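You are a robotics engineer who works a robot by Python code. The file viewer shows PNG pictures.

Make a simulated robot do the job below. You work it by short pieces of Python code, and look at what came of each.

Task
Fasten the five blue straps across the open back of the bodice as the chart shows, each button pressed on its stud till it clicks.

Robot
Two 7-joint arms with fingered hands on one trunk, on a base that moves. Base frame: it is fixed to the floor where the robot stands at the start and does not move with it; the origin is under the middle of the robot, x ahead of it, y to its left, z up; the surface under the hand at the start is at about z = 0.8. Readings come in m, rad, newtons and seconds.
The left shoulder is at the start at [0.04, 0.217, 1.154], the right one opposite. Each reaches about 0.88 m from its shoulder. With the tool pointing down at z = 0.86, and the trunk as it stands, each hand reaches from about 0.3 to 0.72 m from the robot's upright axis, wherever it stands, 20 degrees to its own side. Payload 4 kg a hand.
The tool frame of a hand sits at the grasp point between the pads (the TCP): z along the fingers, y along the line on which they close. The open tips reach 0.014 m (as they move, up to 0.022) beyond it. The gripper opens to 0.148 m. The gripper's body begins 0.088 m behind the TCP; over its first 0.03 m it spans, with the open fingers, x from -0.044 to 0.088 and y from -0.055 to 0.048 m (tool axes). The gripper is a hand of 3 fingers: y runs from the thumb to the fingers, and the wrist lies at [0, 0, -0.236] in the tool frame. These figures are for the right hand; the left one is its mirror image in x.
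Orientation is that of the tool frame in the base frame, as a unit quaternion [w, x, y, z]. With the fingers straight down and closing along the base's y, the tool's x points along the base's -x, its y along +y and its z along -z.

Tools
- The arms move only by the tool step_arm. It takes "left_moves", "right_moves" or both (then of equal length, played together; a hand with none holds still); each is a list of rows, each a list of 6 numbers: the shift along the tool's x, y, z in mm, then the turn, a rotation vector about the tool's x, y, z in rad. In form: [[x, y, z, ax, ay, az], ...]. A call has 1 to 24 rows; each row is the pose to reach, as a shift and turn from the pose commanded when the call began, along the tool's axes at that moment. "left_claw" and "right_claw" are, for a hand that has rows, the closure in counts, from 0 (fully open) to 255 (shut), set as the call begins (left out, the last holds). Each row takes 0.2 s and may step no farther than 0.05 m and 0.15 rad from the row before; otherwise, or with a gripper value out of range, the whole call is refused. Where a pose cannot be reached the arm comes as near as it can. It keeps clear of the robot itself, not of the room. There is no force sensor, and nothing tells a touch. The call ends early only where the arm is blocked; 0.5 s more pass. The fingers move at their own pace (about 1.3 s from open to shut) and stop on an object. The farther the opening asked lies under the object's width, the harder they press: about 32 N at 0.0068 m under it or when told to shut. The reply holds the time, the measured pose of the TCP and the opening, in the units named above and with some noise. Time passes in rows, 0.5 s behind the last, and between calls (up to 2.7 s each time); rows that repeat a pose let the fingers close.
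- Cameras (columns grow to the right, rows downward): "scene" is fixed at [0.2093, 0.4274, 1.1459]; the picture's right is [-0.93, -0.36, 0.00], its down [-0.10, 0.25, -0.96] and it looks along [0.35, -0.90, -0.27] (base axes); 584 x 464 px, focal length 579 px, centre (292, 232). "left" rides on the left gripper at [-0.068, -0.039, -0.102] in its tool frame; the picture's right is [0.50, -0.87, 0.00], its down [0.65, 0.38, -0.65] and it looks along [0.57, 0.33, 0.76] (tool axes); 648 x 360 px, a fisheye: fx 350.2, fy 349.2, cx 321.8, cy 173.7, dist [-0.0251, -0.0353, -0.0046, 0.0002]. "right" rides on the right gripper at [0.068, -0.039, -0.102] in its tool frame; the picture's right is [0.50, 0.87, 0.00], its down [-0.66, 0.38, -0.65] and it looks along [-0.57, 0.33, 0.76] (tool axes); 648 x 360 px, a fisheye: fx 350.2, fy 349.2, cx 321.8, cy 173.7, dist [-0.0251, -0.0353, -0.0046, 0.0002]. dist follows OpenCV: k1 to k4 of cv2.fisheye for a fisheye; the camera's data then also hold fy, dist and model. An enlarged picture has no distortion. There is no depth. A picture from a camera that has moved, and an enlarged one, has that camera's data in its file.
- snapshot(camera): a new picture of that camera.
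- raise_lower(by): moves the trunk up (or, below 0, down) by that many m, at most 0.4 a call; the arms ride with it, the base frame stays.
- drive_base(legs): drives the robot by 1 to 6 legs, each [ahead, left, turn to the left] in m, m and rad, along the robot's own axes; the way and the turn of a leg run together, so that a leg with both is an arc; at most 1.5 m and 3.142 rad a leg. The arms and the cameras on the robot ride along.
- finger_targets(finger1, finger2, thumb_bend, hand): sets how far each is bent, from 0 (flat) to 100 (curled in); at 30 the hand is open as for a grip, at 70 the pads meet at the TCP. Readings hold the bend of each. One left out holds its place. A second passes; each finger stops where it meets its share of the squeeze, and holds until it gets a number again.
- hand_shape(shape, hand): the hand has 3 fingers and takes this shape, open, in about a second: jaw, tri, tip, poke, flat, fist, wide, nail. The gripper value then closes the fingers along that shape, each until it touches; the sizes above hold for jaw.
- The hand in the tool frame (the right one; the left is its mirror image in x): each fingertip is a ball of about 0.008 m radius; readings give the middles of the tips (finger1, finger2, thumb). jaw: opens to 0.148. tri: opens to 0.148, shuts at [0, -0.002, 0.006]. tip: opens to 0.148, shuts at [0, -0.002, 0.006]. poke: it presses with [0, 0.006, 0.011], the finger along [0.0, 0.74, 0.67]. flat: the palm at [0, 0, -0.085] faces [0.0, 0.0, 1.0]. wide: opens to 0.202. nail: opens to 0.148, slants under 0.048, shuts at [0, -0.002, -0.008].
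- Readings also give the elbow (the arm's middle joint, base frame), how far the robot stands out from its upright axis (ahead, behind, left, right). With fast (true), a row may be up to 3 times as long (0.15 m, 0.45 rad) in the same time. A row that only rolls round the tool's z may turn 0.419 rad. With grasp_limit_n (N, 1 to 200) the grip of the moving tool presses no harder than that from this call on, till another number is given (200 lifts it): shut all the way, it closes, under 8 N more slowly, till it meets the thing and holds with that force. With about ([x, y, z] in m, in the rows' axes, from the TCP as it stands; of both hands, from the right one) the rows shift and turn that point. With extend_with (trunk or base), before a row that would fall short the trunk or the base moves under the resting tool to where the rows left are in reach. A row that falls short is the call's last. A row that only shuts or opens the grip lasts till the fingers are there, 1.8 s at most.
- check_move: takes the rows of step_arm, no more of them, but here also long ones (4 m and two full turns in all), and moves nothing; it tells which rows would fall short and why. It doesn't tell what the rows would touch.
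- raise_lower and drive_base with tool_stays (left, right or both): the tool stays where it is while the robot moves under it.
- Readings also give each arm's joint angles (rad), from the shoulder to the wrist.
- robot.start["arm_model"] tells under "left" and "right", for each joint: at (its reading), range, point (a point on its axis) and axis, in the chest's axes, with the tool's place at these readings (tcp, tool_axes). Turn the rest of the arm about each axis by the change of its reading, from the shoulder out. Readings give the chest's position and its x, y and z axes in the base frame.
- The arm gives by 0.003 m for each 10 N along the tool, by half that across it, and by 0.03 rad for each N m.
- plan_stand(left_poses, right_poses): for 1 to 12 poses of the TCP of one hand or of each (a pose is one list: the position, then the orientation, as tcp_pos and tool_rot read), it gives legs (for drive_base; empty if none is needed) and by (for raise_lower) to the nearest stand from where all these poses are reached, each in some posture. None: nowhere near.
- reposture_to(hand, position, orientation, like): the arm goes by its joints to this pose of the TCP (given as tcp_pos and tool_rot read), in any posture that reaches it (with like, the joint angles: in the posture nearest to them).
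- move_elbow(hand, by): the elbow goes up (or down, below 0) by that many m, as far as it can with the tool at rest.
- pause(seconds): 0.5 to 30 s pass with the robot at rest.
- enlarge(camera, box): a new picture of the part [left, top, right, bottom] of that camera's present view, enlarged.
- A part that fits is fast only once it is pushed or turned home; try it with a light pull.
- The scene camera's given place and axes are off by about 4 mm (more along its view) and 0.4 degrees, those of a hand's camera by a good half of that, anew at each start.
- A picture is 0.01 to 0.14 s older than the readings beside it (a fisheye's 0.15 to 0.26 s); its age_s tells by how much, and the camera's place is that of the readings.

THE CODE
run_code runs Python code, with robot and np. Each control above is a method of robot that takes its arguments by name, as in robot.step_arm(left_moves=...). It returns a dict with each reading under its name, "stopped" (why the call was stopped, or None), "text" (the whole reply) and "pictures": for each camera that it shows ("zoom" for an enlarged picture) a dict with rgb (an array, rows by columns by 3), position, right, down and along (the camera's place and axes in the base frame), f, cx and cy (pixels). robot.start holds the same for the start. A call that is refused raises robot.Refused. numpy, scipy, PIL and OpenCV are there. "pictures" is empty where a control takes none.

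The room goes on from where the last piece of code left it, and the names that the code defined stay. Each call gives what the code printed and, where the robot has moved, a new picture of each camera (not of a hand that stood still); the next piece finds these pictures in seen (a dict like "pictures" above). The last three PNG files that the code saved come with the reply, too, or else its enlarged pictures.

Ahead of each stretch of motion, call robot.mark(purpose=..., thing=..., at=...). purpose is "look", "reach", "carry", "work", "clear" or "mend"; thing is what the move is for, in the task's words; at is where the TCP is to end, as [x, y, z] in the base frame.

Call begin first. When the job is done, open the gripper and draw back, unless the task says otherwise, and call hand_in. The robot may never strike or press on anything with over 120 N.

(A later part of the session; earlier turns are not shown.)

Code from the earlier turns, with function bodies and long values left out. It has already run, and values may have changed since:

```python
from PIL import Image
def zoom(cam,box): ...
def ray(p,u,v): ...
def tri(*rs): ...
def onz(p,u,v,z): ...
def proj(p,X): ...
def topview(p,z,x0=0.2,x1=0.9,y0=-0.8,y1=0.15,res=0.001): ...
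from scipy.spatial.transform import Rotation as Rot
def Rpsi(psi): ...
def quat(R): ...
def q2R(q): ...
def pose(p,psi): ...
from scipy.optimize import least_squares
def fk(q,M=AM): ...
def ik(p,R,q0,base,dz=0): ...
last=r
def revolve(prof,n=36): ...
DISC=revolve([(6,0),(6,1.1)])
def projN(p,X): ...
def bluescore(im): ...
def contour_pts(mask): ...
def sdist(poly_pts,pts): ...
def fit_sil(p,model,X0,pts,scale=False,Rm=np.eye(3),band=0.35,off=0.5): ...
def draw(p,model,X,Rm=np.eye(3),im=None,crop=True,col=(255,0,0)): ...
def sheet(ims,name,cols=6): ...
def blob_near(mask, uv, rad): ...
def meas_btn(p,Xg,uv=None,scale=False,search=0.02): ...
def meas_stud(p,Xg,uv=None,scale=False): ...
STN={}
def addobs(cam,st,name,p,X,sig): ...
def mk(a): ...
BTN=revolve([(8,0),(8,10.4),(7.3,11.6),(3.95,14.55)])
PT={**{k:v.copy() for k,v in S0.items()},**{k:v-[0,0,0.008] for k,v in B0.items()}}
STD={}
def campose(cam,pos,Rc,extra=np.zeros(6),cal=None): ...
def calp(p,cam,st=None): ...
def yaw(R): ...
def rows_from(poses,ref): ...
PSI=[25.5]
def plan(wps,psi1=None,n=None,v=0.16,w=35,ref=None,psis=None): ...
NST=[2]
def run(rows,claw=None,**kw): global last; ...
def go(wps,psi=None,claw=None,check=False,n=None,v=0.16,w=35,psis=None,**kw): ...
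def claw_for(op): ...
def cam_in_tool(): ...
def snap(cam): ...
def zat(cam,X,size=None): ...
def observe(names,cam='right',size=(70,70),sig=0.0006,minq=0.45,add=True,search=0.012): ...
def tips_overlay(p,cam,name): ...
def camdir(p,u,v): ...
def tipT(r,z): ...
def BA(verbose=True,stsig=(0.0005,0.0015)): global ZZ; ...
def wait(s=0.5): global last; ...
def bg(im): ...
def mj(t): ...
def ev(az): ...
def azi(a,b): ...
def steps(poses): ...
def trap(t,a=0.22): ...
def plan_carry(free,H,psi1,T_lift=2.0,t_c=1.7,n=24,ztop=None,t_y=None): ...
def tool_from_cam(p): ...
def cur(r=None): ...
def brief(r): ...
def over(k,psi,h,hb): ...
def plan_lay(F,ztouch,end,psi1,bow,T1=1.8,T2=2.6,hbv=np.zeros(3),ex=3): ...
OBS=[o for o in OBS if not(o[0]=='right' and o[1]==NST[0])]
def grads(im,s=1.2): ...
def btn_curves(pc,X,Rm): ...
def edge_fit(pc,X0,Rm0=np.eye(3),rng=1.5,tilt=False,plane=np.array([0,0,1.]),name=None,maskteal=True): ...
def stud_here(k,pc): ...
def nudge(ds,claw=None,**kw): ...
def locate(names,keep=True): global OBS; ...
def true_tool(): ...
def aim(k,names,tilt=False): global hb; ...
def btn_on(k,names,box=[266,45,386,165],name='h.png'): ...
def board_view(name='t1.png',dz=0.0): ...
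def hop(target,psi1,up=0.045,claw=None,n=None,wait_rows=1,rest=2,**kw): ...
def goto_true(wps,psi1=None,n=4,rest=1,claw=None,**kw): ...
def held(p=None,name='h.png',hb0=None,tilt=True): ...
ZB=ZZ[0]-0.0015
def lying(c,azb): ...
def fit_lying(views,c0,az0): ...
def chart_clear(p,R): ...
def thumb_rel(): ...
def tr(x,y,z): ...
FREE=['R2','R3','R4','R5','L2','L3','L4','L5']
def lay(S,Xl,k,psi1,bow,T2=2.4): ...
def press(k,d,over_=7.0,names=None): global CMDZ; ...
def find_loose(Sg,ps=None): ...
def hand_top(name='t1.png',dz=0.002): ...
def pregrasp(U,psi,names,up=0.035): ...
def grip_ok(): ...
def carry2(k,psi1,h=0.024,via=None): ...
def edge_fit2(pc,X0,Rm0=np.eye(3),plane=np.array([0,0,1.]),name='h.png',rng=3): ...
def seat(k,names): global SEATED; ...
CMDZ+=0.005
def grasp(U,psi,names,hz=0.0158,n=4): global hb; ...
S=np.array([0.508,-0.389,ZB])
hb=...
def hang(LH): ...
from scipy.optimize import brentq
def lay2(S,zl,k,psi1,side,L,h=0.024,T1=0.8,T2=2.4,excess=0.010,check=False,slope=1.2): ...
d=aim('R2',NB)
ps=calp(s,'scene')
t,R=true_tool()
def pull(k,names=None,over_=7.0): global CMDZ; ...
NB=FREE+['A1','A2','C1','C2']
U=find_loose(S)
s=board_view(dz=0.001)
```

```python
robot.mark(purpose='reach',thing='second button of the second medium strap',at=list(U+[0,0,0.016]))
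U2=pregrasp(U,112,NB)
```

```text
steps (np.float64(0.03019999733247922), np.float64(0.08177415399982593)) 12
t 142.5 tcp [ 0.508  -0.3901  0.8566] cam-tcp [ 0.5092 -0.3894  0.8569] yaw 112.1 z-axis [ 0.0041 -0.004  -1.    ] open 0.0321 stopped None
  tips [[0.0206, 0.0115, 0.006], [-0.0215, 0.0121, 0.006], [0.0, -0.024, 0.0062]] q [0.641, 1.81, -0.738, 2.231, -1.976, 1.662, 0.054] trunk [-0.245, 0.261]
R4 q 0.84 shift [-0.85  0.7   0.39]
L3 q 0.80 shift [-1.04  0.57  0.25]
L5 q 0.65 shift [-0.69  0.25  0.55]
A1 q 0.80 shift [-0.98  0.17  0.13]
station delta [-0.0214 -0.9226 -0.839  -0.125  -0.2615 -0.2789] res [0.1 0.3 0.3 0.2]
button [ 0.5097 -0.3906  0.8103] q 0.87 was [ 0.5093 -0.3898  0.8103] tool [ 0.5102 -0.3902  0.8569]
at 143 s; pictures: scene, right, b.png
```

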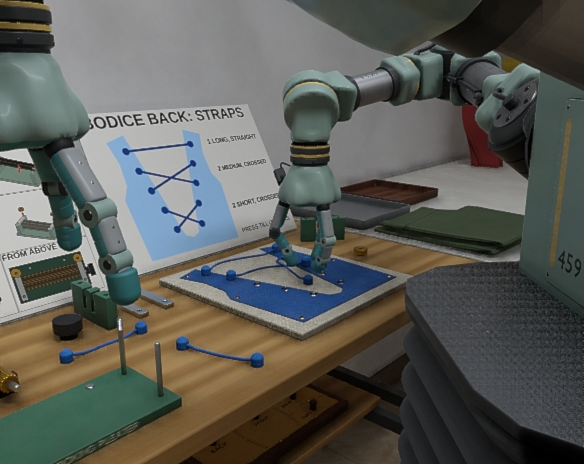

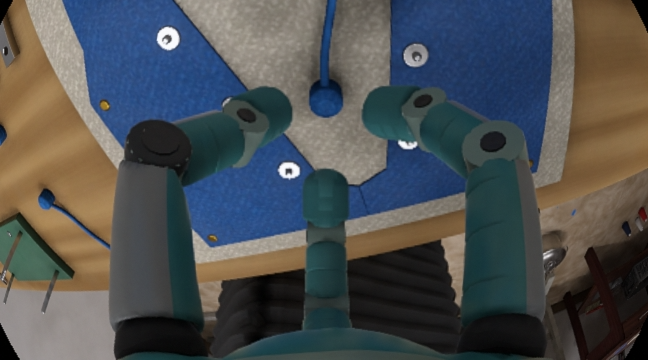

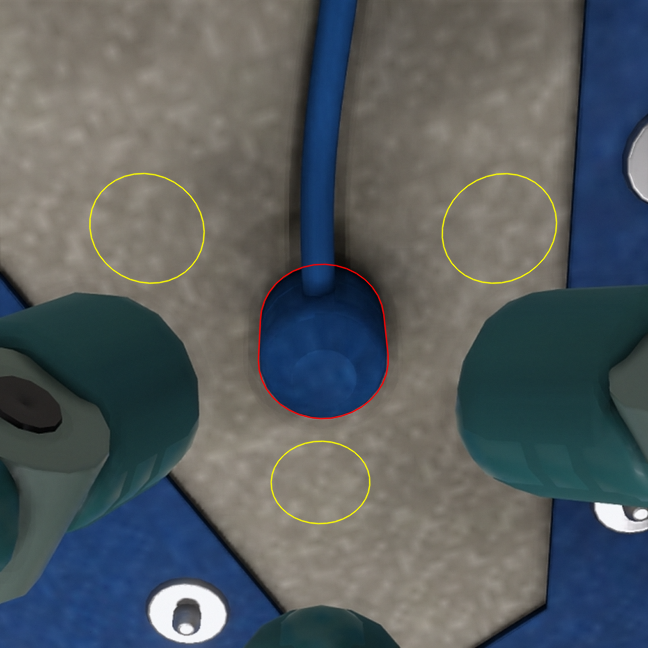

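```python
grasp((U+U2)/2,112,NB)
if grip_ok():
    hb[2]-=0.0005
    robot.mark(purpose='carry',thing='second button of the second medium strap',at=list(over('L3',58,0.0012,hb)))
    carry2('L3',58);d=aim('L3',NB);grip_ok()
    s=zat('scene',PT['L3']+[0,-0.02,0.012],(90,72));ps=calp(s,'scene');t,R=true_tool()
    Image.fromarray(draw(ps,BTN,t+R@hb,crop=False)).save('a.png')
```

```text
steps (np.float64(0.009786877732831762), np.float64(0.0018218725039112367))
t 144.0 tcp [ 0.5084 -0.39    0.827 ] cam-tcp [ 0.5071 -0.3906  0.8261] yaw 112.1 z-axis [-0.0005  0.0066 -1.    ] open 0.0325 stopped None
  tips [[0.0206, 0.0115, 0.006], [-0.0215, 0.0121, 0.006], [0.0, -0.024, 0.0062]] q [0.621, 1.792, -0.826, 2.227, -1.997, 1.552, 0.106] trunk [-0.245, 0.261]
t 145.2 tcp [ 0.5071 -0.3915  0.8256] cam-tcp [ 0.5079 -0.39    0.8248] yaw 112.0 z-axis [-0.0023  0.005  -1.    ] open 0.0142 stopped None
  tips [[0.0111, 0.0075, 0.0047], [-0.0096, 0.0051, 0.0035], [-0.0004, -0.012, 0.0043]] q [0.621, 1.794, -0.829, 2.227, -1.997, 1.552, 0.106] trunk [-0.245, 0.261]
R4 q 0.75 shift [-0.46  0.55  0.27]
R5 q 0.72 shift [-0.11  0.32  0.18]
L3 q 0.79 shift [-1.21 -0.02 -0.13]
L5 q 0.91 shift [-0.44 -0.39  0.02]
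A1 q 0.79 shift [-1.2  -0.21 -0.78]
station delta [-0.2422 -0.388  -1.56   -0.57   -0.3238 -0.2547] res [0.2 0.3 0.2 0.7 0.1]
expected [-0.0536 -0.4834 15.4838]
held [-0.3576  2.1869 15.8   ] [ 0.0011 -0.0246  0.9997] q 0.36
tip radii [13.3963 10.8706 12.0067] ok True
(np.float64(0.012780977268700654), np.float64(0.11780972450961741))
t 148.1 tcp [ 0.5827 -0.3555  0.8503] cam-tcp [ 0.5831 -0.3542  0.8496] yaw 58.0 z-axis [-0.0042 -0.0051 -1.    ] open 0.0142 stopped None
  tips [[0.0118, 0.0067, 0.0051], [-0.0102, 0.0062, 0.0037], [-0.0004, -0.012, 0.0043]] q [0.7, 1.435, -0.559, 1.993, -2.372, 2.178, 0.738] trunk [-0.245, 0.261]
R5 q 0.79 shift [ 0.59  1.   -0.34]
L5 q 0.89 shift [ 0.71  0.38 -0.26]
A2 q 0.85 shift [ 0.99  0.31 -0.18]
C1 q 0.87 shift [ 0.54 -0.18 -0.  ]
C2 q 0.88 shift [ 0.57 -0.26 -0.17]
station delta [ 0.0339  0.2048 -1.0188  1.3542  1.6166 -1.3936] res [0.8 0.9 0.3 0.6 0.6]
held [ 0.5802  1.7482 15.3   ] axis [-0.006   0.0141  0.9999] q 0.36 | true tool [ 0.5828 -0.3549  0.8504] | stud here [ 0.5821 -0.3532  0.8118] q 0.50 map [ 0.5821 -0.3534  0.8118]
to stud (mm) [  1.0858   1.3359 -23.3293]
tip radii [13.5695 11.9365 12.0067] ok True
at 148 s; pictures: scene, right, h.png, a.png
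```

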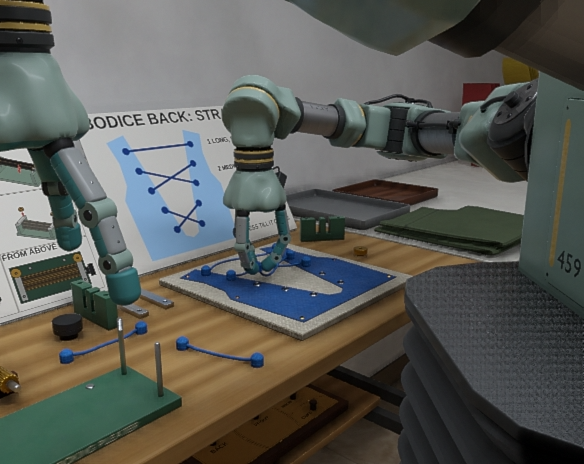

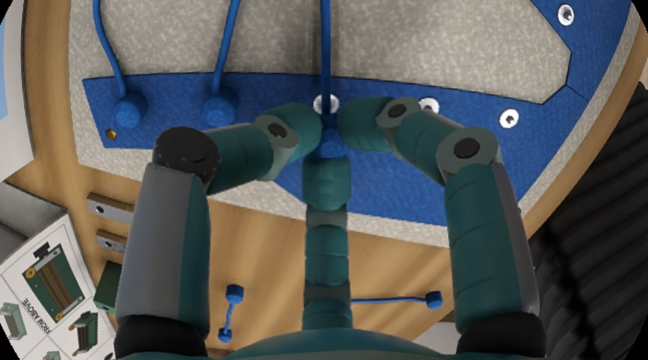

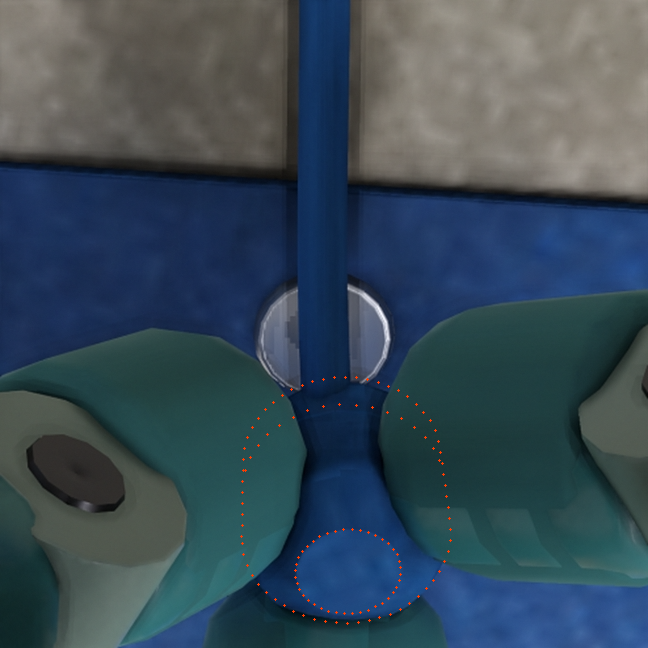

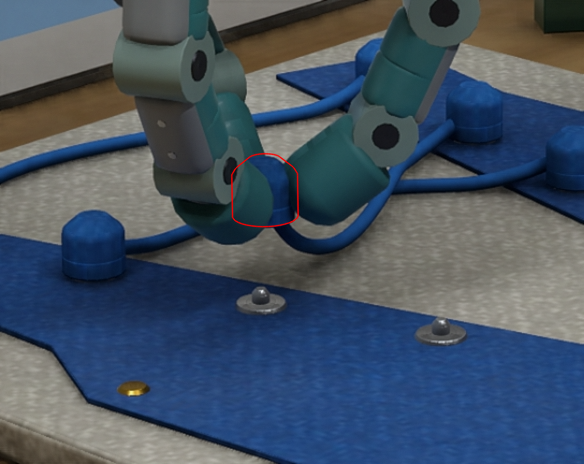

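```python
robot.mark(purpose='work',thing='button of the second medium strap on the third left stud',at=list(over('L3',58,0.0012,hb)))
FREE.remove('L3');NB=FREE+['A1','A2','C1','C2']
press('L3',[1.05,1.05,d[2]],names=NB)
if SEATED: pull('L3',NB)
```

```text
t 150.0 tcp [ 0.5831 -0.3533  0.8286] cam-tcp [ 0.5835 -0.3531  0.8289] yaw 58.0 z-axis [-0.0008 -0.005  -1.    ] open 0.0142 stopped None
  tips [[0.0126, 0.0066, 0.0047], [-0.0094, 0.0048, 0.0038], [-0.0004, -0.012, 0.0043]] q [0.627, 1.429, -0.559, 1.988, -2.354, 2.079, 0.787] trunk [-0.245, 0.261]
R5 q 0.80 shift [-0.48  1.14  0.68]
L5 q 0.87 shift [-0.35  0.93  0.93]
A2 q 0.86 shift [-0.54  0.53  1.44]
C2 q 0.89 shift [-0.72  0.87  1.3 ]
station delta [-0.5167 -1.0708 -0.1307  1.9231 -0.4066  0.411 ] res [0.3 0.3 0.3 0.2]
PRESSED: tool [ 0.584  -0.3542  0.8282] load 23 N lift 0.18 side -0.23 axis [-0.0025  0.0074  1.    ] q 0.39
t 151.6 tcp [ 0.5832 -0.3527  0.8306] cam-tcp [ 0.5836 -0.3533  0.8294] yaw 58.1 z-axis [-0.0051 -0.0048 -1.    ] open 0.0128 stopped None
  tips [[0.0133, 0.0085, 0.007], [-0.0114, 0.0062, 0.0051], [-0.0001, -0.0129, 0.0049]] q [0.642, 1.431, -0.56, 1.991, -2.358, 2.1, 0.78] trunk [-0.245, 0.261]
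R5 q 0.81 shift [ 0.69  0.71 -0.56]
L5 q 0.86 shift [ 0.51  0.05 -0.38]
A2 q 0.85 shift [-0.12 -0.28 -0.56]
C1 q 0.68 shift [-1.16  0.31 -0.33]
C2 q 0.88 shift [-0.66 -0.05 -0.55]
station delta [-0.316   0.3482 -1.5334  1.3578 -0.12    1.4672] res [0.5 0.4 0.  1.  0.9]
true tool [ 0.5839 -0.3542  0.8307] cmd z 0.8325 | off if seated (mm) [0.1075 0.0621] = lift of 0.09 mm q 0.49
at 152 s; pictures: scene, right, h2.png, h.png, a.png
```

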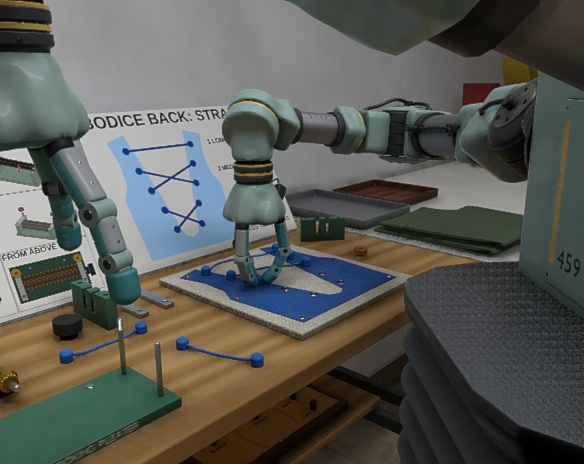

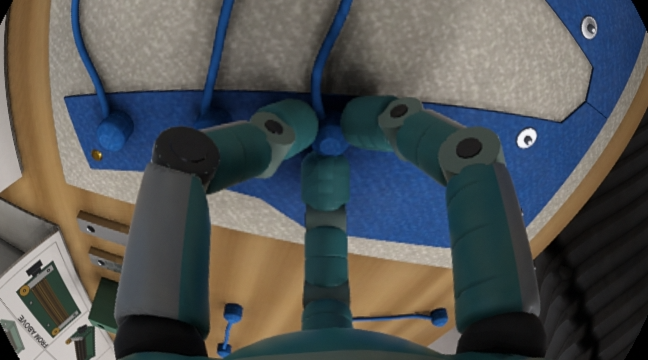

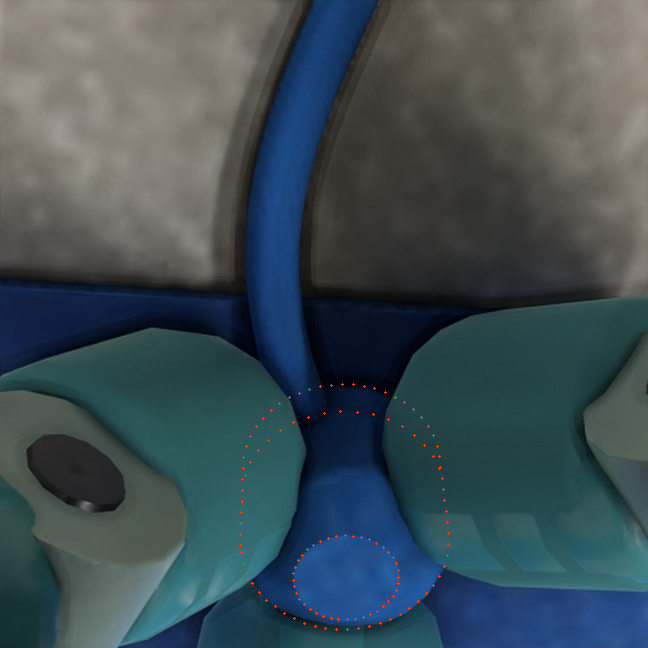

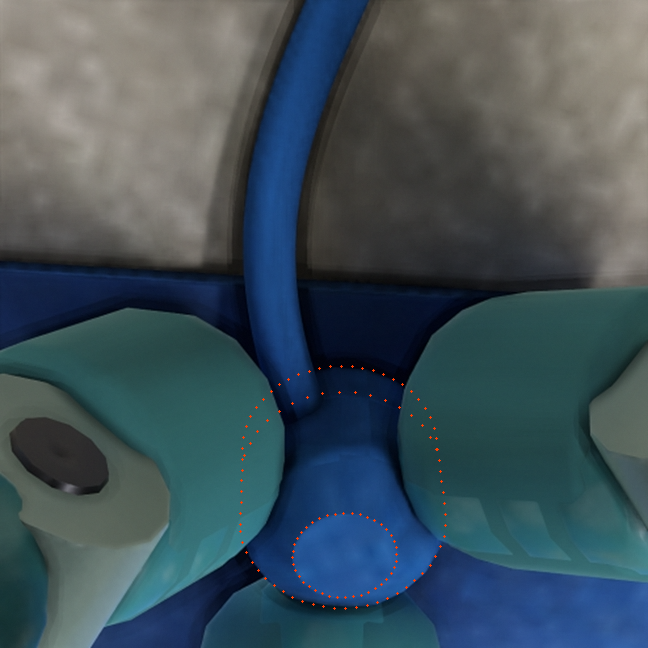

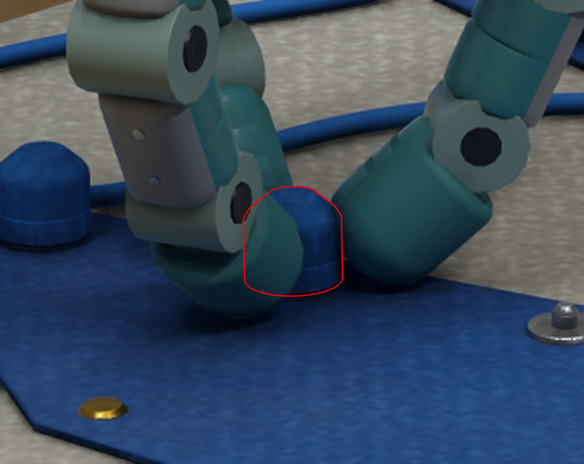

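```python
_run=run
def run(rows,claw=None,**kw):
    if max(np.linalg.norm(r[:3]) for r in rows)>40:
        ck=robot.check_move(right_moves=rows)['text']
        if 'every row is in reach' not in ck: raise RuntimeError(ck)
    return _run(rows,claw,**kw)
U=PT['A1'].copy()
robot.mark(purpose='reach',thing='button of the first short strap',at=list(U+[0,0,0.016]))
U2=pregrasp(U,87,['A2','C1','C2']+FREE,up=0.035)
s=board_view(dz=0.001);Image.fromarray(s['rgb']).save('a.png')
```

```text
steps (np.float64(0.0339140088848427), np.float64(0.06634581080045417)) 15
t 155.6 tcp [ 0.5894 -0.146   0.8478] cam-tcp [ 0.5902 -0.1463  0.8473] yaw 86.9 z-axis [-0.0009  0.0011 -1.    ] open 0.0333 stopped None
  tips [[0.0198, 0.0124, 0.0061], [-0.0217, 0.0124, 0.0047], [0.0012, -0.0244, 0.0058]] q [1.265, 0.93, -1.115, 1.951, -2.513, 2.306, 0.62] trunk [-0.245, 0.261]
C1 q 0.77 shift [-1.87  1.29  0.29]
station delta [-0.9212 -1.4071 -0.8565  1.0202 -1.1039  0.6058] res [0.2]
button [ 0.5915 -0.1467  0.7981] q 0.87 was [ 0.5908 -0.1466  0.7981] tool [ 0.5919 -0.1473  0.847 ]
at 156 s; pictures: scene, right, b.png, t1.png, a.png
```

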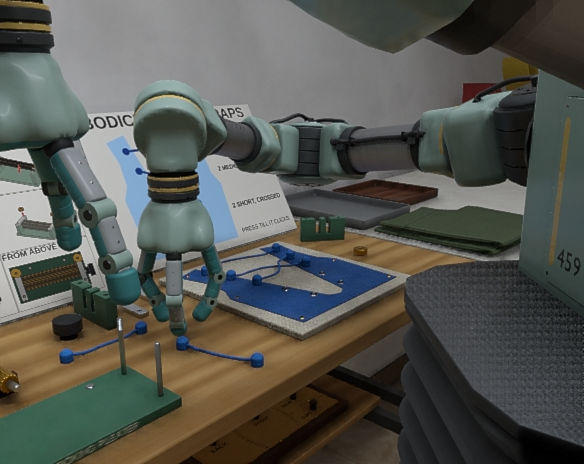

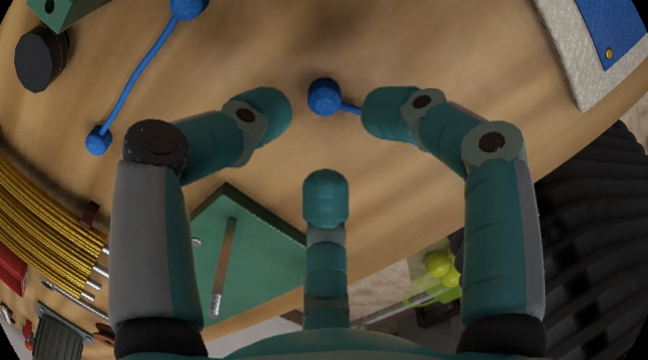

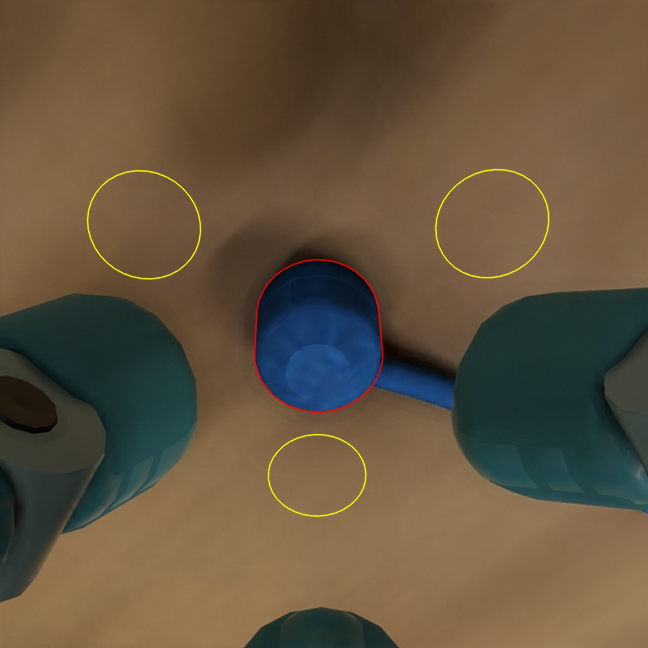

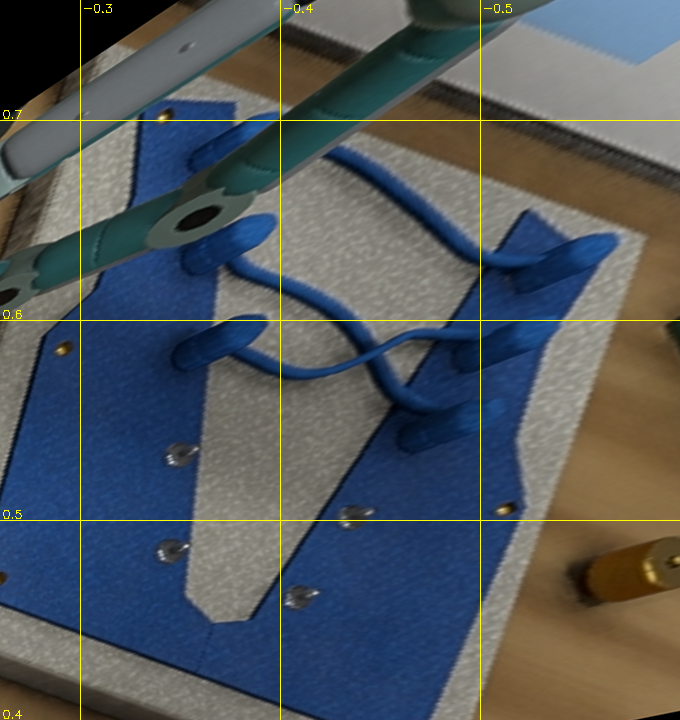

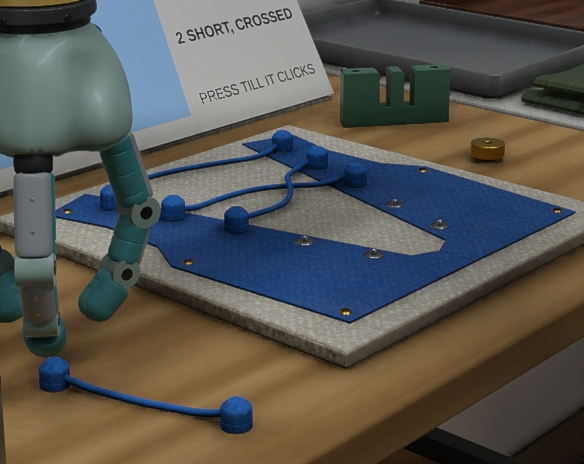

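```python
DONE=['R1','L1','R3','L2','R2','L3']
def addb():
    for k in DONE: PT['b'+k]=PT[k]+[0,0,0.0012]
    return ['b'+k for k in DONE]
def observe(names,cam='right',size=(70,70),sig=0.0006,minq=0.45,add=True,search=0.012):
    ims=[];st=NST[0]
    for k in names:
        stud=k[0] in 'LR';Xc=PT[k]+[0,0,0 if stud else 0.007]
        p0=snap(cam);u,v=proj(calp(p0,cam),Xc);H_,W_=p0['rgb'].shape[:2]
        if (Xc-p0['position'])@p0['along']<0.03 or not(12<u<W_-12 and 12<v<H_-12): continue
        dist=np.linalg.norm(Xc-p0['position']);sz=int(max(size[0],350*(0.03 if stud else 0.04)/dist))
        p=zat(cam,Xc,(sz,sz));pc=calp(p,cam,st)
        try:
            if k[0]=='b':
                uv=projN(pc,PT[k]+BTN*0.8);uv=np.clip(uv.astype(int),0,647)
                if (bg(pc['rgb'])[uv[:,1],uv[:,0]]>0.14).mean()<0.9: continue
                X,_,q=edge_fit(pc,PT[k],rng=3);q+=0.05
            else: X,q,s_=meas_stud(pc,PT[k]) if stud else meas_btn(pc,PT[k],search=search)
        except Exception as e: print(k,'fail');continue
        if q>minq:
            ims.append(draw(pc,DISC if stud else BTN,X));print(k,'q %.2f'%q,'shift',np.round((X-PT[k])*1e3,2))
            Rn=np.array([p['right'],p['down'],p['along']]).T;Rc=np.array([pc['right'],pc['down'],pc['along']]).T
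            STN.setdefault((cam,st),(np.array(p['position']),Rn))
            d_=np.linalg.solve(Rc,X-pc['position']);OBS.append((cam,st,k,d_/np.linalg.norm(d_),np.hypot(sig*(1.6 if k[0]=='b' else 1),0.00008/dist)))
    return ims
def locate(names,keep=False):
    global OBS
    n0=len(OBS);ims=observe(names,minq=0.6);new=OBS[n0:];OBS=OBS[:n0];key=('right',NST[0])
    if not new: print('no landmarks');return ims
    pos,Rc=STN[key]
    def f(x):
        o,R=campose('right',pos,Rc,x);out=[x/np.array([0.0015]*3+[0.003]*3)]
        for _,_,n,d_,sig in new:
            v=R.T@(PT[n]-o);out.append((v/np.linalg.norm(v)-d_)/np.hypot(sig,0.00012/np.linalg.norm(v)))
        return np.concatenate(out)
    s_=least_squares(f,np.zeros(6),x_scale=1e-3,loss='soft_l1',f_scale=2);STD[key]=s_.x
    print('station delta',s_.x*1e3,'res',np.round(np.linalg.norm(f(s_.x)[6:].reshape(-1,3),axis=1),1))
    return ims
print('elbow',last['right_elbow'])
grasp((U+U2)/2,87,['A2','C1','C2']);grip_ok()
hb[2]-=0.0005
S=np.array([0.533,-0.402,ZB]);LH=0.108
psi1=115;H=S+[0,0,LH+0.024]-Rpsi(psi1)@hb
poses=plan_carry(PT['A2'],H,psi1,T_lift=1.6,t_c=1.3,n=21,ztop=0.962);print(H,steps(poses))
rows=rows_from(poses,cur());print(robot.check_move(right_moves=rows)['text'])
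```

```text
elbow [0.5104, -0.4108, 1.02]
steps (np.float64(0.010497033495392443), np.float64(0.0013909721988265421))
t 156.8 tcp [ 0.5899 -0.1479  0.815 ] cam-tcp [ 0.5892 -0.1473  0.8142] yaw 86.9 z-axis [-0.0002  0.002  -1.    ] open 0.0337 stopped None
  tips [[0.02, 0.0119, 0.0047], [-0.0217, 0.0124, 0.0047], [0.0012, -0.0244, 0.0058]] q [1.183, 0.929, -1.112, 1.951, -2.534, 2.232, 0.653] trunk [-0.245, 0.261]
t 158.0 tcp [ 0.5894 -0.1463  0.8128] cam-tcp [ 0.5908 -0.1465  0.813 ] yaw 86.9 z-axis [-0.0014  0.0015 -1.    ] open 0.017 stopped None
  tips [[0.0107, 0.0059, 0.0038], [-0.0101, 0.0063, 0.0027], [0.0003, -0.0113, 0.0041]] q [1.18, 0.929, -1.112, 1.951, -2.534, 2.229, 0.654] trunk [-0.245, 0.261]
C1 q 0.78 shift [-0.44  0.13 -0.21]
C2 q 0.81 shift [-0.15 -0.34 -0.24]
station delta [-0.4785  0.136   0.4524 -0.1697 -1.7065  1.6918] res [0.5 0.4]
expected [ 0.8469 -0.0102 14.6227]
held [-1.3643  2.6972 15.8   ] [ 0.0335 -0.0136  0.9993] q 0.44
tip radii [12.2188 11.9038 11.304 ] ok False
[ 0.536  -0.4021  0.9576] (np.float64(0.0375967534345171), np.float64(0.03809241394458349))
every row is in reach
right fingertips at the last pose, as now bent (base frame): [[0.535, -0.415, 0.953], [0.526, -0.396, 0.954], [0.546, -0.398, 0.953]]
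at 158 s; pictures: scene, right, h.png, a.png
```

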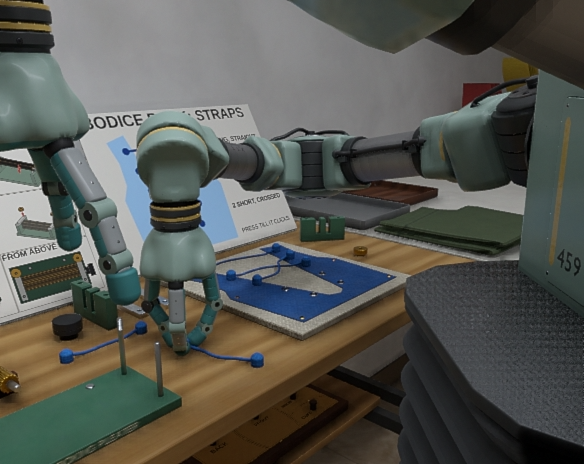

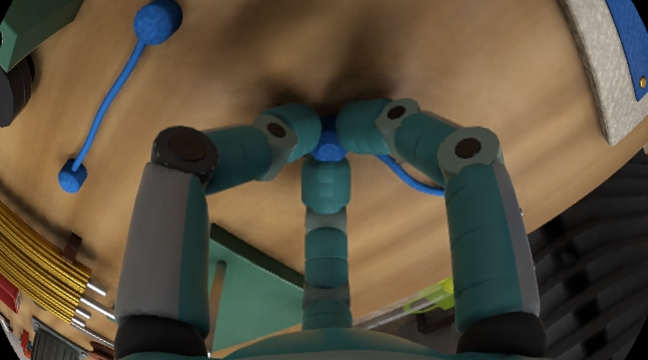

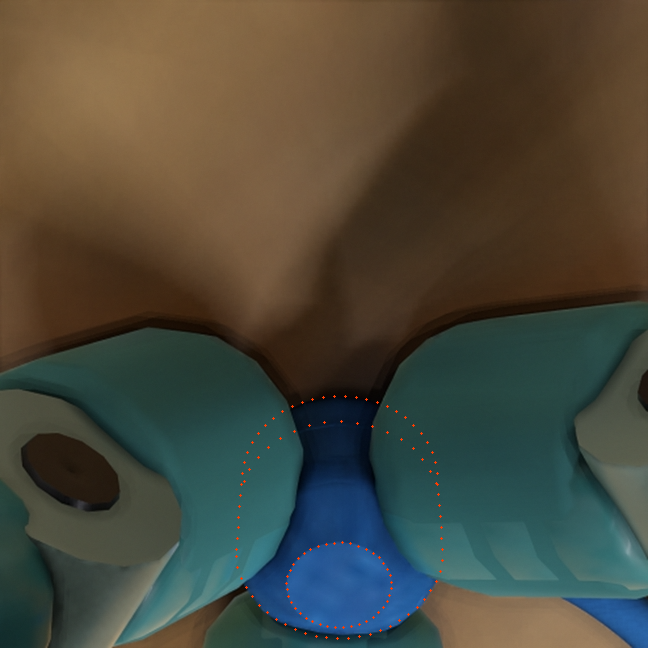

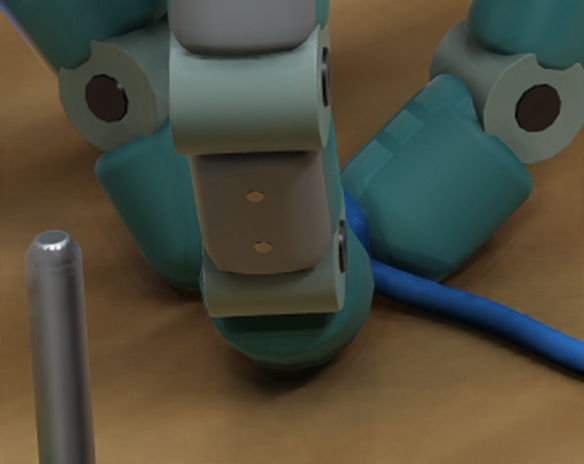

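```python
hb=np.array([-0.0006,0.0022,0.0145])
H=S+[0,0,LH+0.024]-Rpsi(psi1)@hb
poses=plan_carry(PT['A2'],H,psi1,T_lift=1.6,t_c=1.3,n=21,ztop=0.962)
robot.mark(purpose='carry',thing='first short strap',at=list(over('R5',130,0.0012,hb)))
r=run(rows_from(poses,cur()));PSI[0]=psi1;print(r['right_elbow'])
hb,ax,q,_=held();print(hb*1e3,ax,q)
```

```text
t 162.6 tcp [ 0.5337 -0.4031  0.9567] cam-tcp [ 0.535  -0.402   0.9547] yaw 114.9 z-axis [ 0.0033 -0.0056 -1.    ] open 0.0167 stopped None
  tips [[0.0107, 0.0059, 0.0038], [-0.0101, 0.0063, 0.0027], [0.0003, -0.0113, 0.0041]] q [1.702, 1.623, -1.281, 2.058, -2.386, 2.527, -0.529] trunk [-0.245, 0.261]
[0.3499, -0.5863, 1.087]
[ 0.1124  1.7689 14.5   ] [-0.006   0.031   0.9995] 0.33615540155573925
at 163 s; pictures: scene, right, h.png
```

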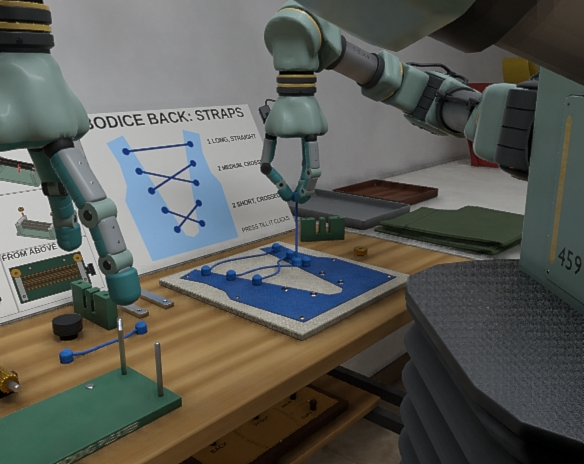

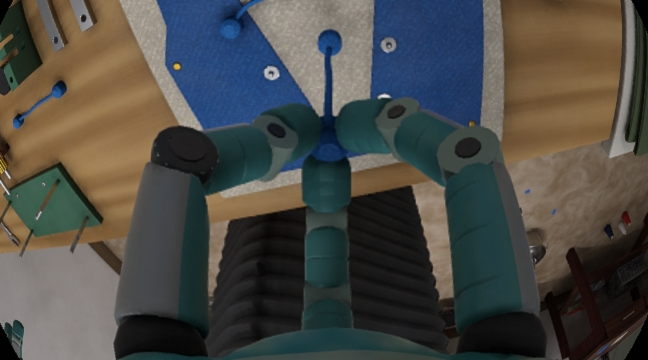

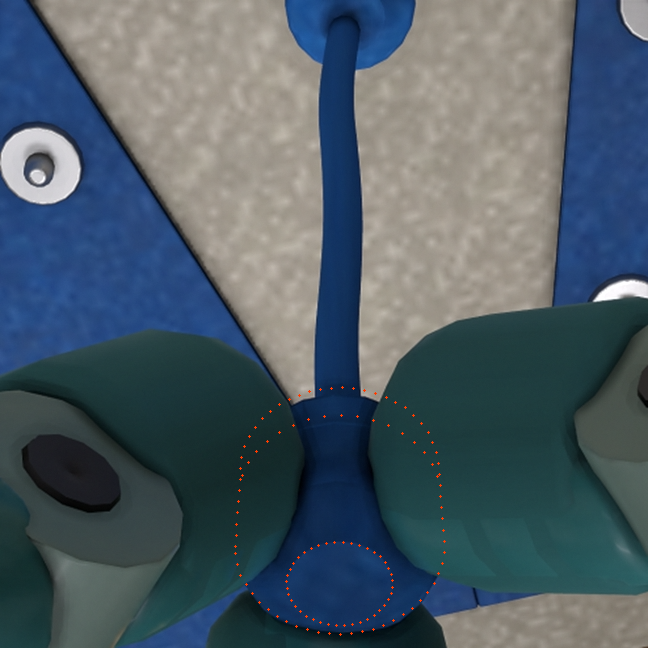

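```python
NST[0]+=1
Xg,ps,pc=hang(LH)
```

```text
R4 q 0.91 shift [-0.82 -1.01  0.29]
L4 q 0.86 shift [-1.08 -1.29 -0.2 ]
station delta [-1.1877  0.1984 -0.8047  0.0322 -1.1372 -0.591 ] res [0.2 0.3]
plumb [ 0.5344 -0.402   0.833 ]
at 164 s; pictures: a.png, b.png
```

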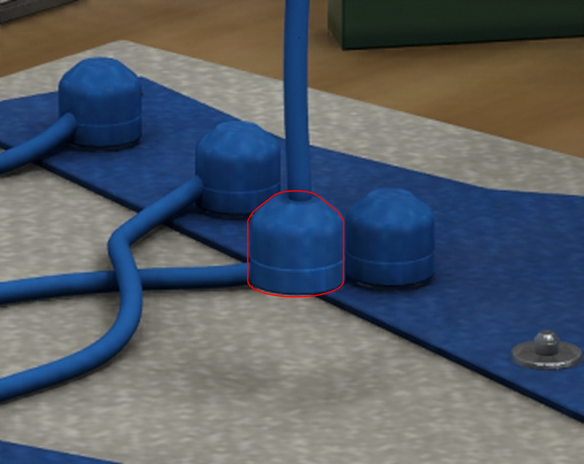

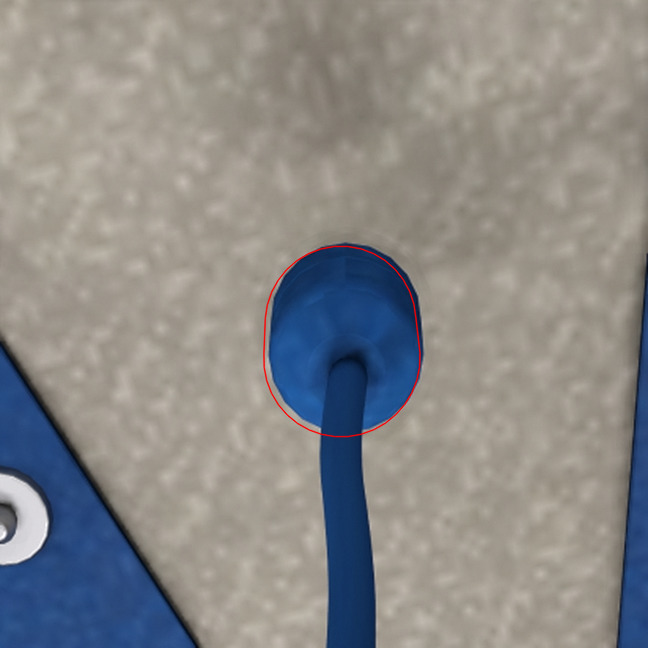

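```python
print(cur(), PSI, hb, S, LH, FREE, DONE, NB)
print(PT)
```

```text
(array([ 0.5349, -0.4019,  0.9547]), array([[ 0.4209, -0.9071,  0.0033],
       [-0.9071, -0.4209, -0.0059],
       [ 0.0067, -0.0005, -1.    ]])) [115] [0.0001 0.0018 0.0145] [ 0.533  -0.402   0.8103] 0.108 ['R4', 'R5', 'L4', 'L5'] ['R1', 'L1', 'R3', 'L2', 'R2', 'L3'] ['R4', 'R5', 'L4', 'L5', 'A1', 'A2', 'C1', 'C2']
{'L1': array([ 0.6787, -0.362 ,  0.8118]), 'L2': array([ 0.6304, -0.3581,  0.8118]), 'L3': array([ 0.5821, -0.3534,  0.8118]), 'L4': array([ 0.5332, -0.3506,  0.8118]), 'L5': array([ 0.485 , -0.3457,  0.8118]), 'R1': array([ 0.6209, -0.5216,  0.8118]), 'R2': array([ 0.5812, -0.4934,  0.8118]), 'R3': array([ 0.5412, -0.4661,  0.8118]), 'R4': array([ 0.5019, -0.4369,  0.8118]), 'R5': array([ 0.4618, -0.4097,  0.8118]), 'A1': array([ 0.5908, -0.1466,  0.7981]), 'A2': array([ 0.4846, -0.1418,  0.7981]), 'B1': array([ 0.653 , -0.0963,  0.7981]), 'B2': array([ 0.5042, -0.0591,  0.7981]), 'C1': array([ 0.7038, -0.0658,  0.7981]), 'C2': array([ 0.6674, -0.1654,  0.7981]), 'D1': array([ 0.4899, -0.6505,  0.7981]), 'E1': array([ 0.4644, -0.6853,  0.7981]), 'D2': array([ 0.3528, -0.5299,  0.7981]), 'E2': array([ 0.3384, -0.5979,  0.7981])}
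at 164 s; pictures: none, as the robot has not moved
```

```python
hb=np.array([-0.0005,0.0021,0.0145])
lay2(S,0.833,'R5',130,side=-1,L=0.106,T2=2.0,check=True)
p=robot.snapshot(camera='scene')['pictures']['scene'];Image.fromarray(p['rgb']).save('a.png')
z=zat('scene',np.array([0.52,-0.40,0.85]),(200,160));Image.fromarray(z['rgb']).save('b.png')
p=robot.snapshot(camera='right')['pictures']['right'];Image.fromarray(p['rgb']).save('c.png')
```

```text
half angle 74, exit az 80
(np.float64(0.022147126448585127), np.float64(0.02397818669984805)) 17
[ 0.5358 -0.4011  0.952 ] 127
[ 0.5355 -0.4012  0.9436] 119
[ 0.5352 -0.4014  0.9352] 110
[ 0.535  -0.4014  0.9317] 107
[ 0.5341 -0.3992  0.9314] 107
[ 0.5305 -0.3933  0.9302] 106
[ 0.5231 -0.3858  0.9272] 104
[ 0.5112 -0.3797  0.9201] 101
[ 0.4965 -0.3783  0.9067] 93
[ 0.4825 -0.3827  0.8902] 86
[ 0.4721 -0.3911  0.8745] 81
[ 0.4665 -0.4     0.8618] 78
[ 0.4642 -0.4064  0.8533] 76
[ 0.4638 -0.4087  0.8503] 76
[ 0.4638 -0.4087  0.8503] 76
[ 0.4638 -0.4087  0.8503] 76
[ 0.4638 -0.4087  0.8503] 76
at 164 s; pictures: a.png, b.png, c.png
```

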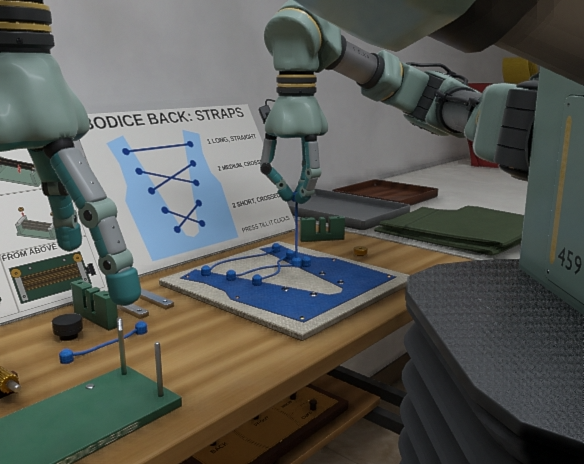

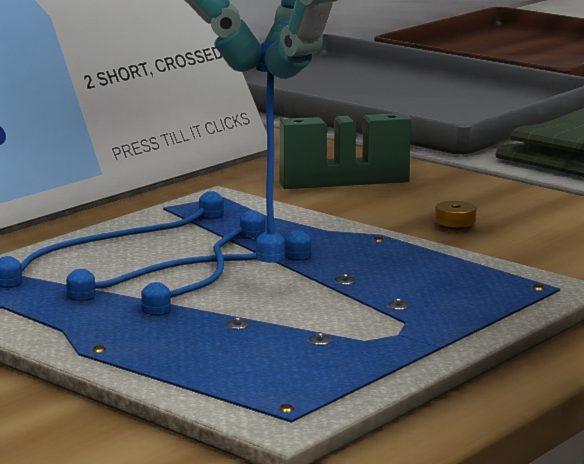

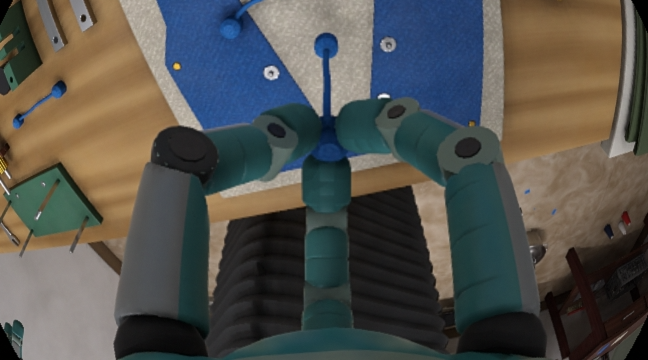

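```python
robot.mark(purpose='carry',thing='first short strap',at=[0.4638,-0.4087,0.8503])
lay2(S,0.833,'R5',130,side=-1,L=0.106,T2=2.0)
NB=FREE+addb()+['C1','C2']
d=aim('R5',NB)
board_view('t1.png',dz=0.001)
```

```text
half angle 74, exit az 80
(np.float64(0.022147126448585127), np.float64(0.02397818669984805)) 17
t 168.0 tcp [ 0.463  -0.4095  0.8508] cam-tcp [ 0.4616 -0.4081  0.8502] yaw 130.1 z-axis [-0.0028  0.004  -1.    ] open 0.0169 stopped None
  tips [[0.0107, 0.0059, 0.0038], [-0.0101, 0.0063, 0.0027], [-0.0004, -0.0109, 0.0035]] q [1.634, 1.859, -1.562, 2.351, -2.192, 1.995, -0.424] trunk [-0.245, 0.261]
R5 q 0.92 shift [-1.69 -0.62  0.79]
L4 q 0.78 shift [-2.58 -0.57 -0.27]
L5 q 0.78 shift [-2.22 -0.98  0.2 ]
station delta [-1.03   -1.0871 -1.9809  0.7146 -1.2136  0.4531] res [0.1 0.2 0.2]
held [ 0.226   1.8332 14.5   ] axis [-0.0187  0.0072  0.9998] q 0.39 | true tool [ 0.4641 -0.4078  0.8509] | stud here [ 0.4619 -0.4097  0.8118] q 0.92 map [ 0.4618 -0.4097  0.8118]
to stud (mm) [ -0.9439  -0.5925 -24.6673]
at 168 s; pictures: scene, right, h.png, t1.png
```

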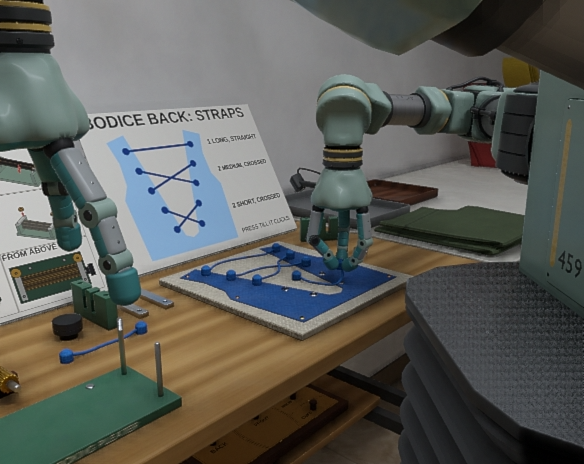

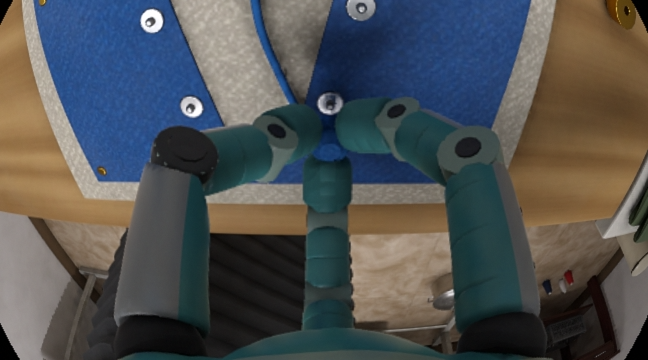

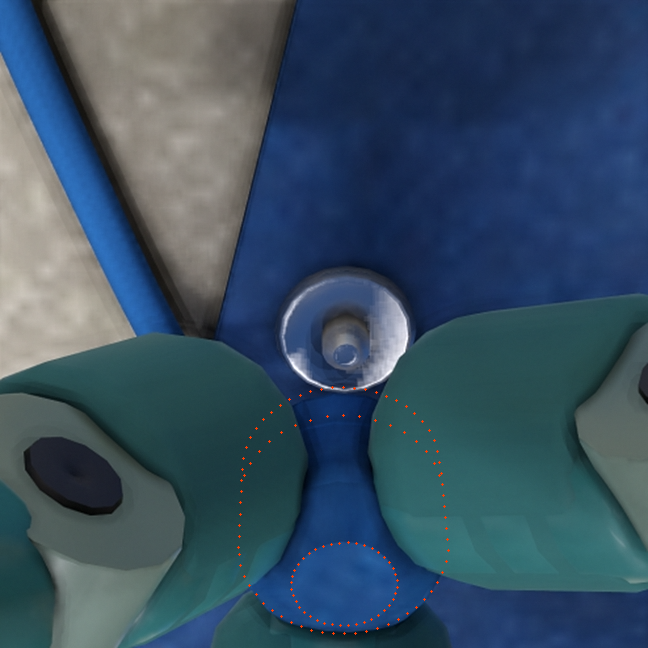

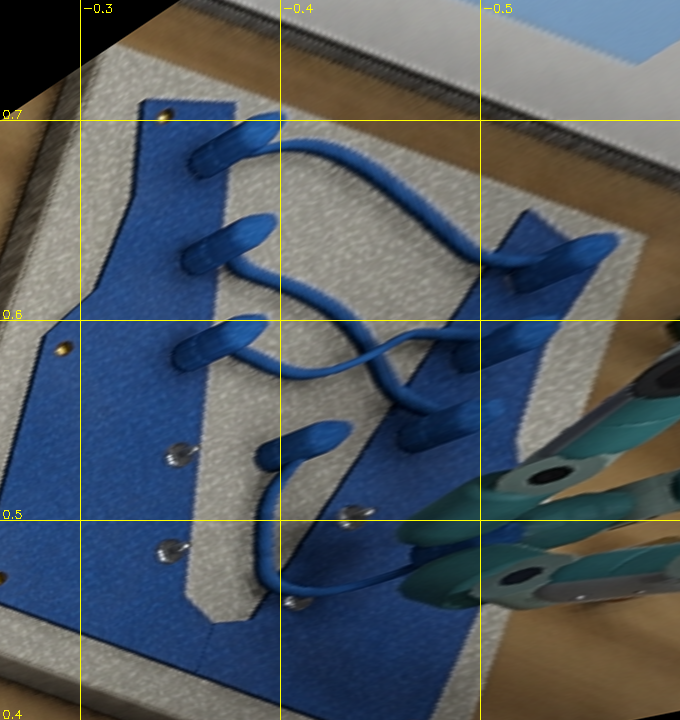

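```python
z=zat('scene',PT['R5']+[0.015,0,0.018],(80,64));pc=calp(z,'scene');t,R=true_tool()
im=draw(pc,BTN,t+R@hb,crop=False);im.shape
Image.fromarray(z['rgb']).save('a.png');Image.fromarray(im).save('b.png')
z=zoom('right',[206,0,426,220]);Image.fromarray(z['rgb']).save('c.png')
```

```text
at 168 s; pictures: a.png, b.png, c.png
```

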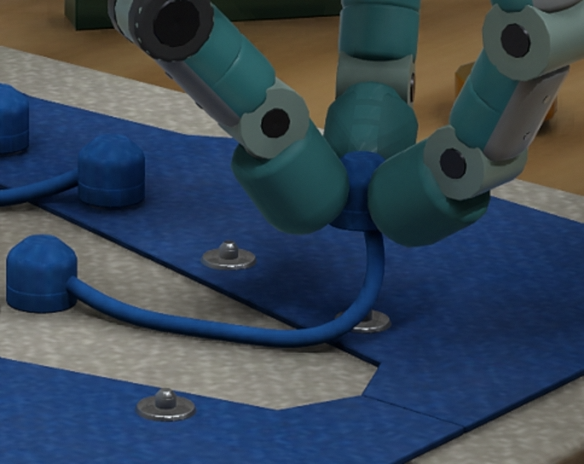

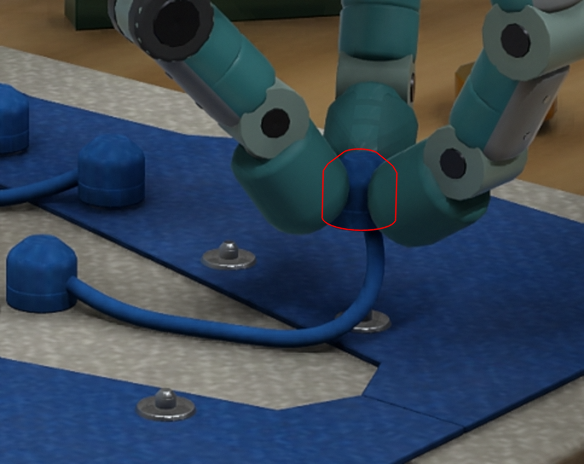

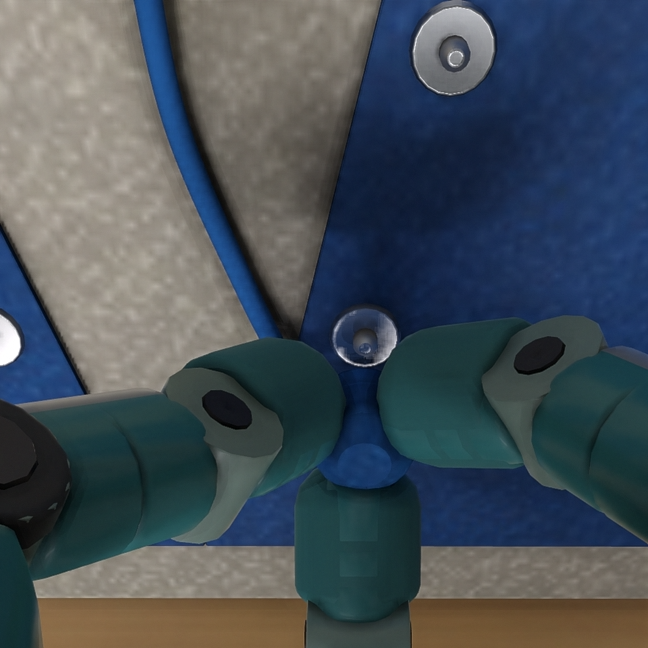

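```python
hb=np.array([-0.0002,0.0019,0.0145])
G=over('R5',141,0.0105,hb);robot.mark(purpose='carry',thing='first short strap',at=list(G))
goto_true([G],141,n=4,rest=1)
d=aim('R5',NB)
z=zat('scene',PT['R5']+[0.015,0,0.012],(80,64));Image.fromarray(z['rgb']).save('a.png')
print(PSI)
```

```text
steps (np.float64(0.0045086259919427055), np.float64(0.060885321538893956))
t 169.3 tcp [ 0.4617 -0.4101  0.8371] cam-tcp [ 0.462  -0.4103  0.8361] yaw 141.1 z-axis [ 0.0018 -0.0016 -1.    ] open 0.0169 stopped None
  tips [[0.0107, 0.0059, 0.0038], [-0.0101, 0.0063, 0.0027], [-0.0004, -0.0109, 0.0035]] q [1.588, 1.864, -1.587, 2.36, -2.197, 1.916, -0.572] trunk [-0.245, 0.261]
R4 q 0.82 shift [-0.08 -0.89  0.14]
L5 q 0.84 shift [-1.72 -2.22 -0.55]
station delta [-1.4804  0.6105 -2.1595  0.5146 -4.584  10.8257] res [1.4 1.5]
held [-0.3293  2.1524 14.5   ] axis [0.0092 0.0021 1.    ] q 0.38 | true tool [ 0.4633 -0.4085  0.8381] | stud here [ 0.4622 -0.4098  0.8118] q 0.32 map [ 0.4618 -0.4097  0.8118]
to stud (mm) [  0.1666   0.3336 -11.8778]
[141]
at 169 s; pictures: scene, right, h.png, a.png
```

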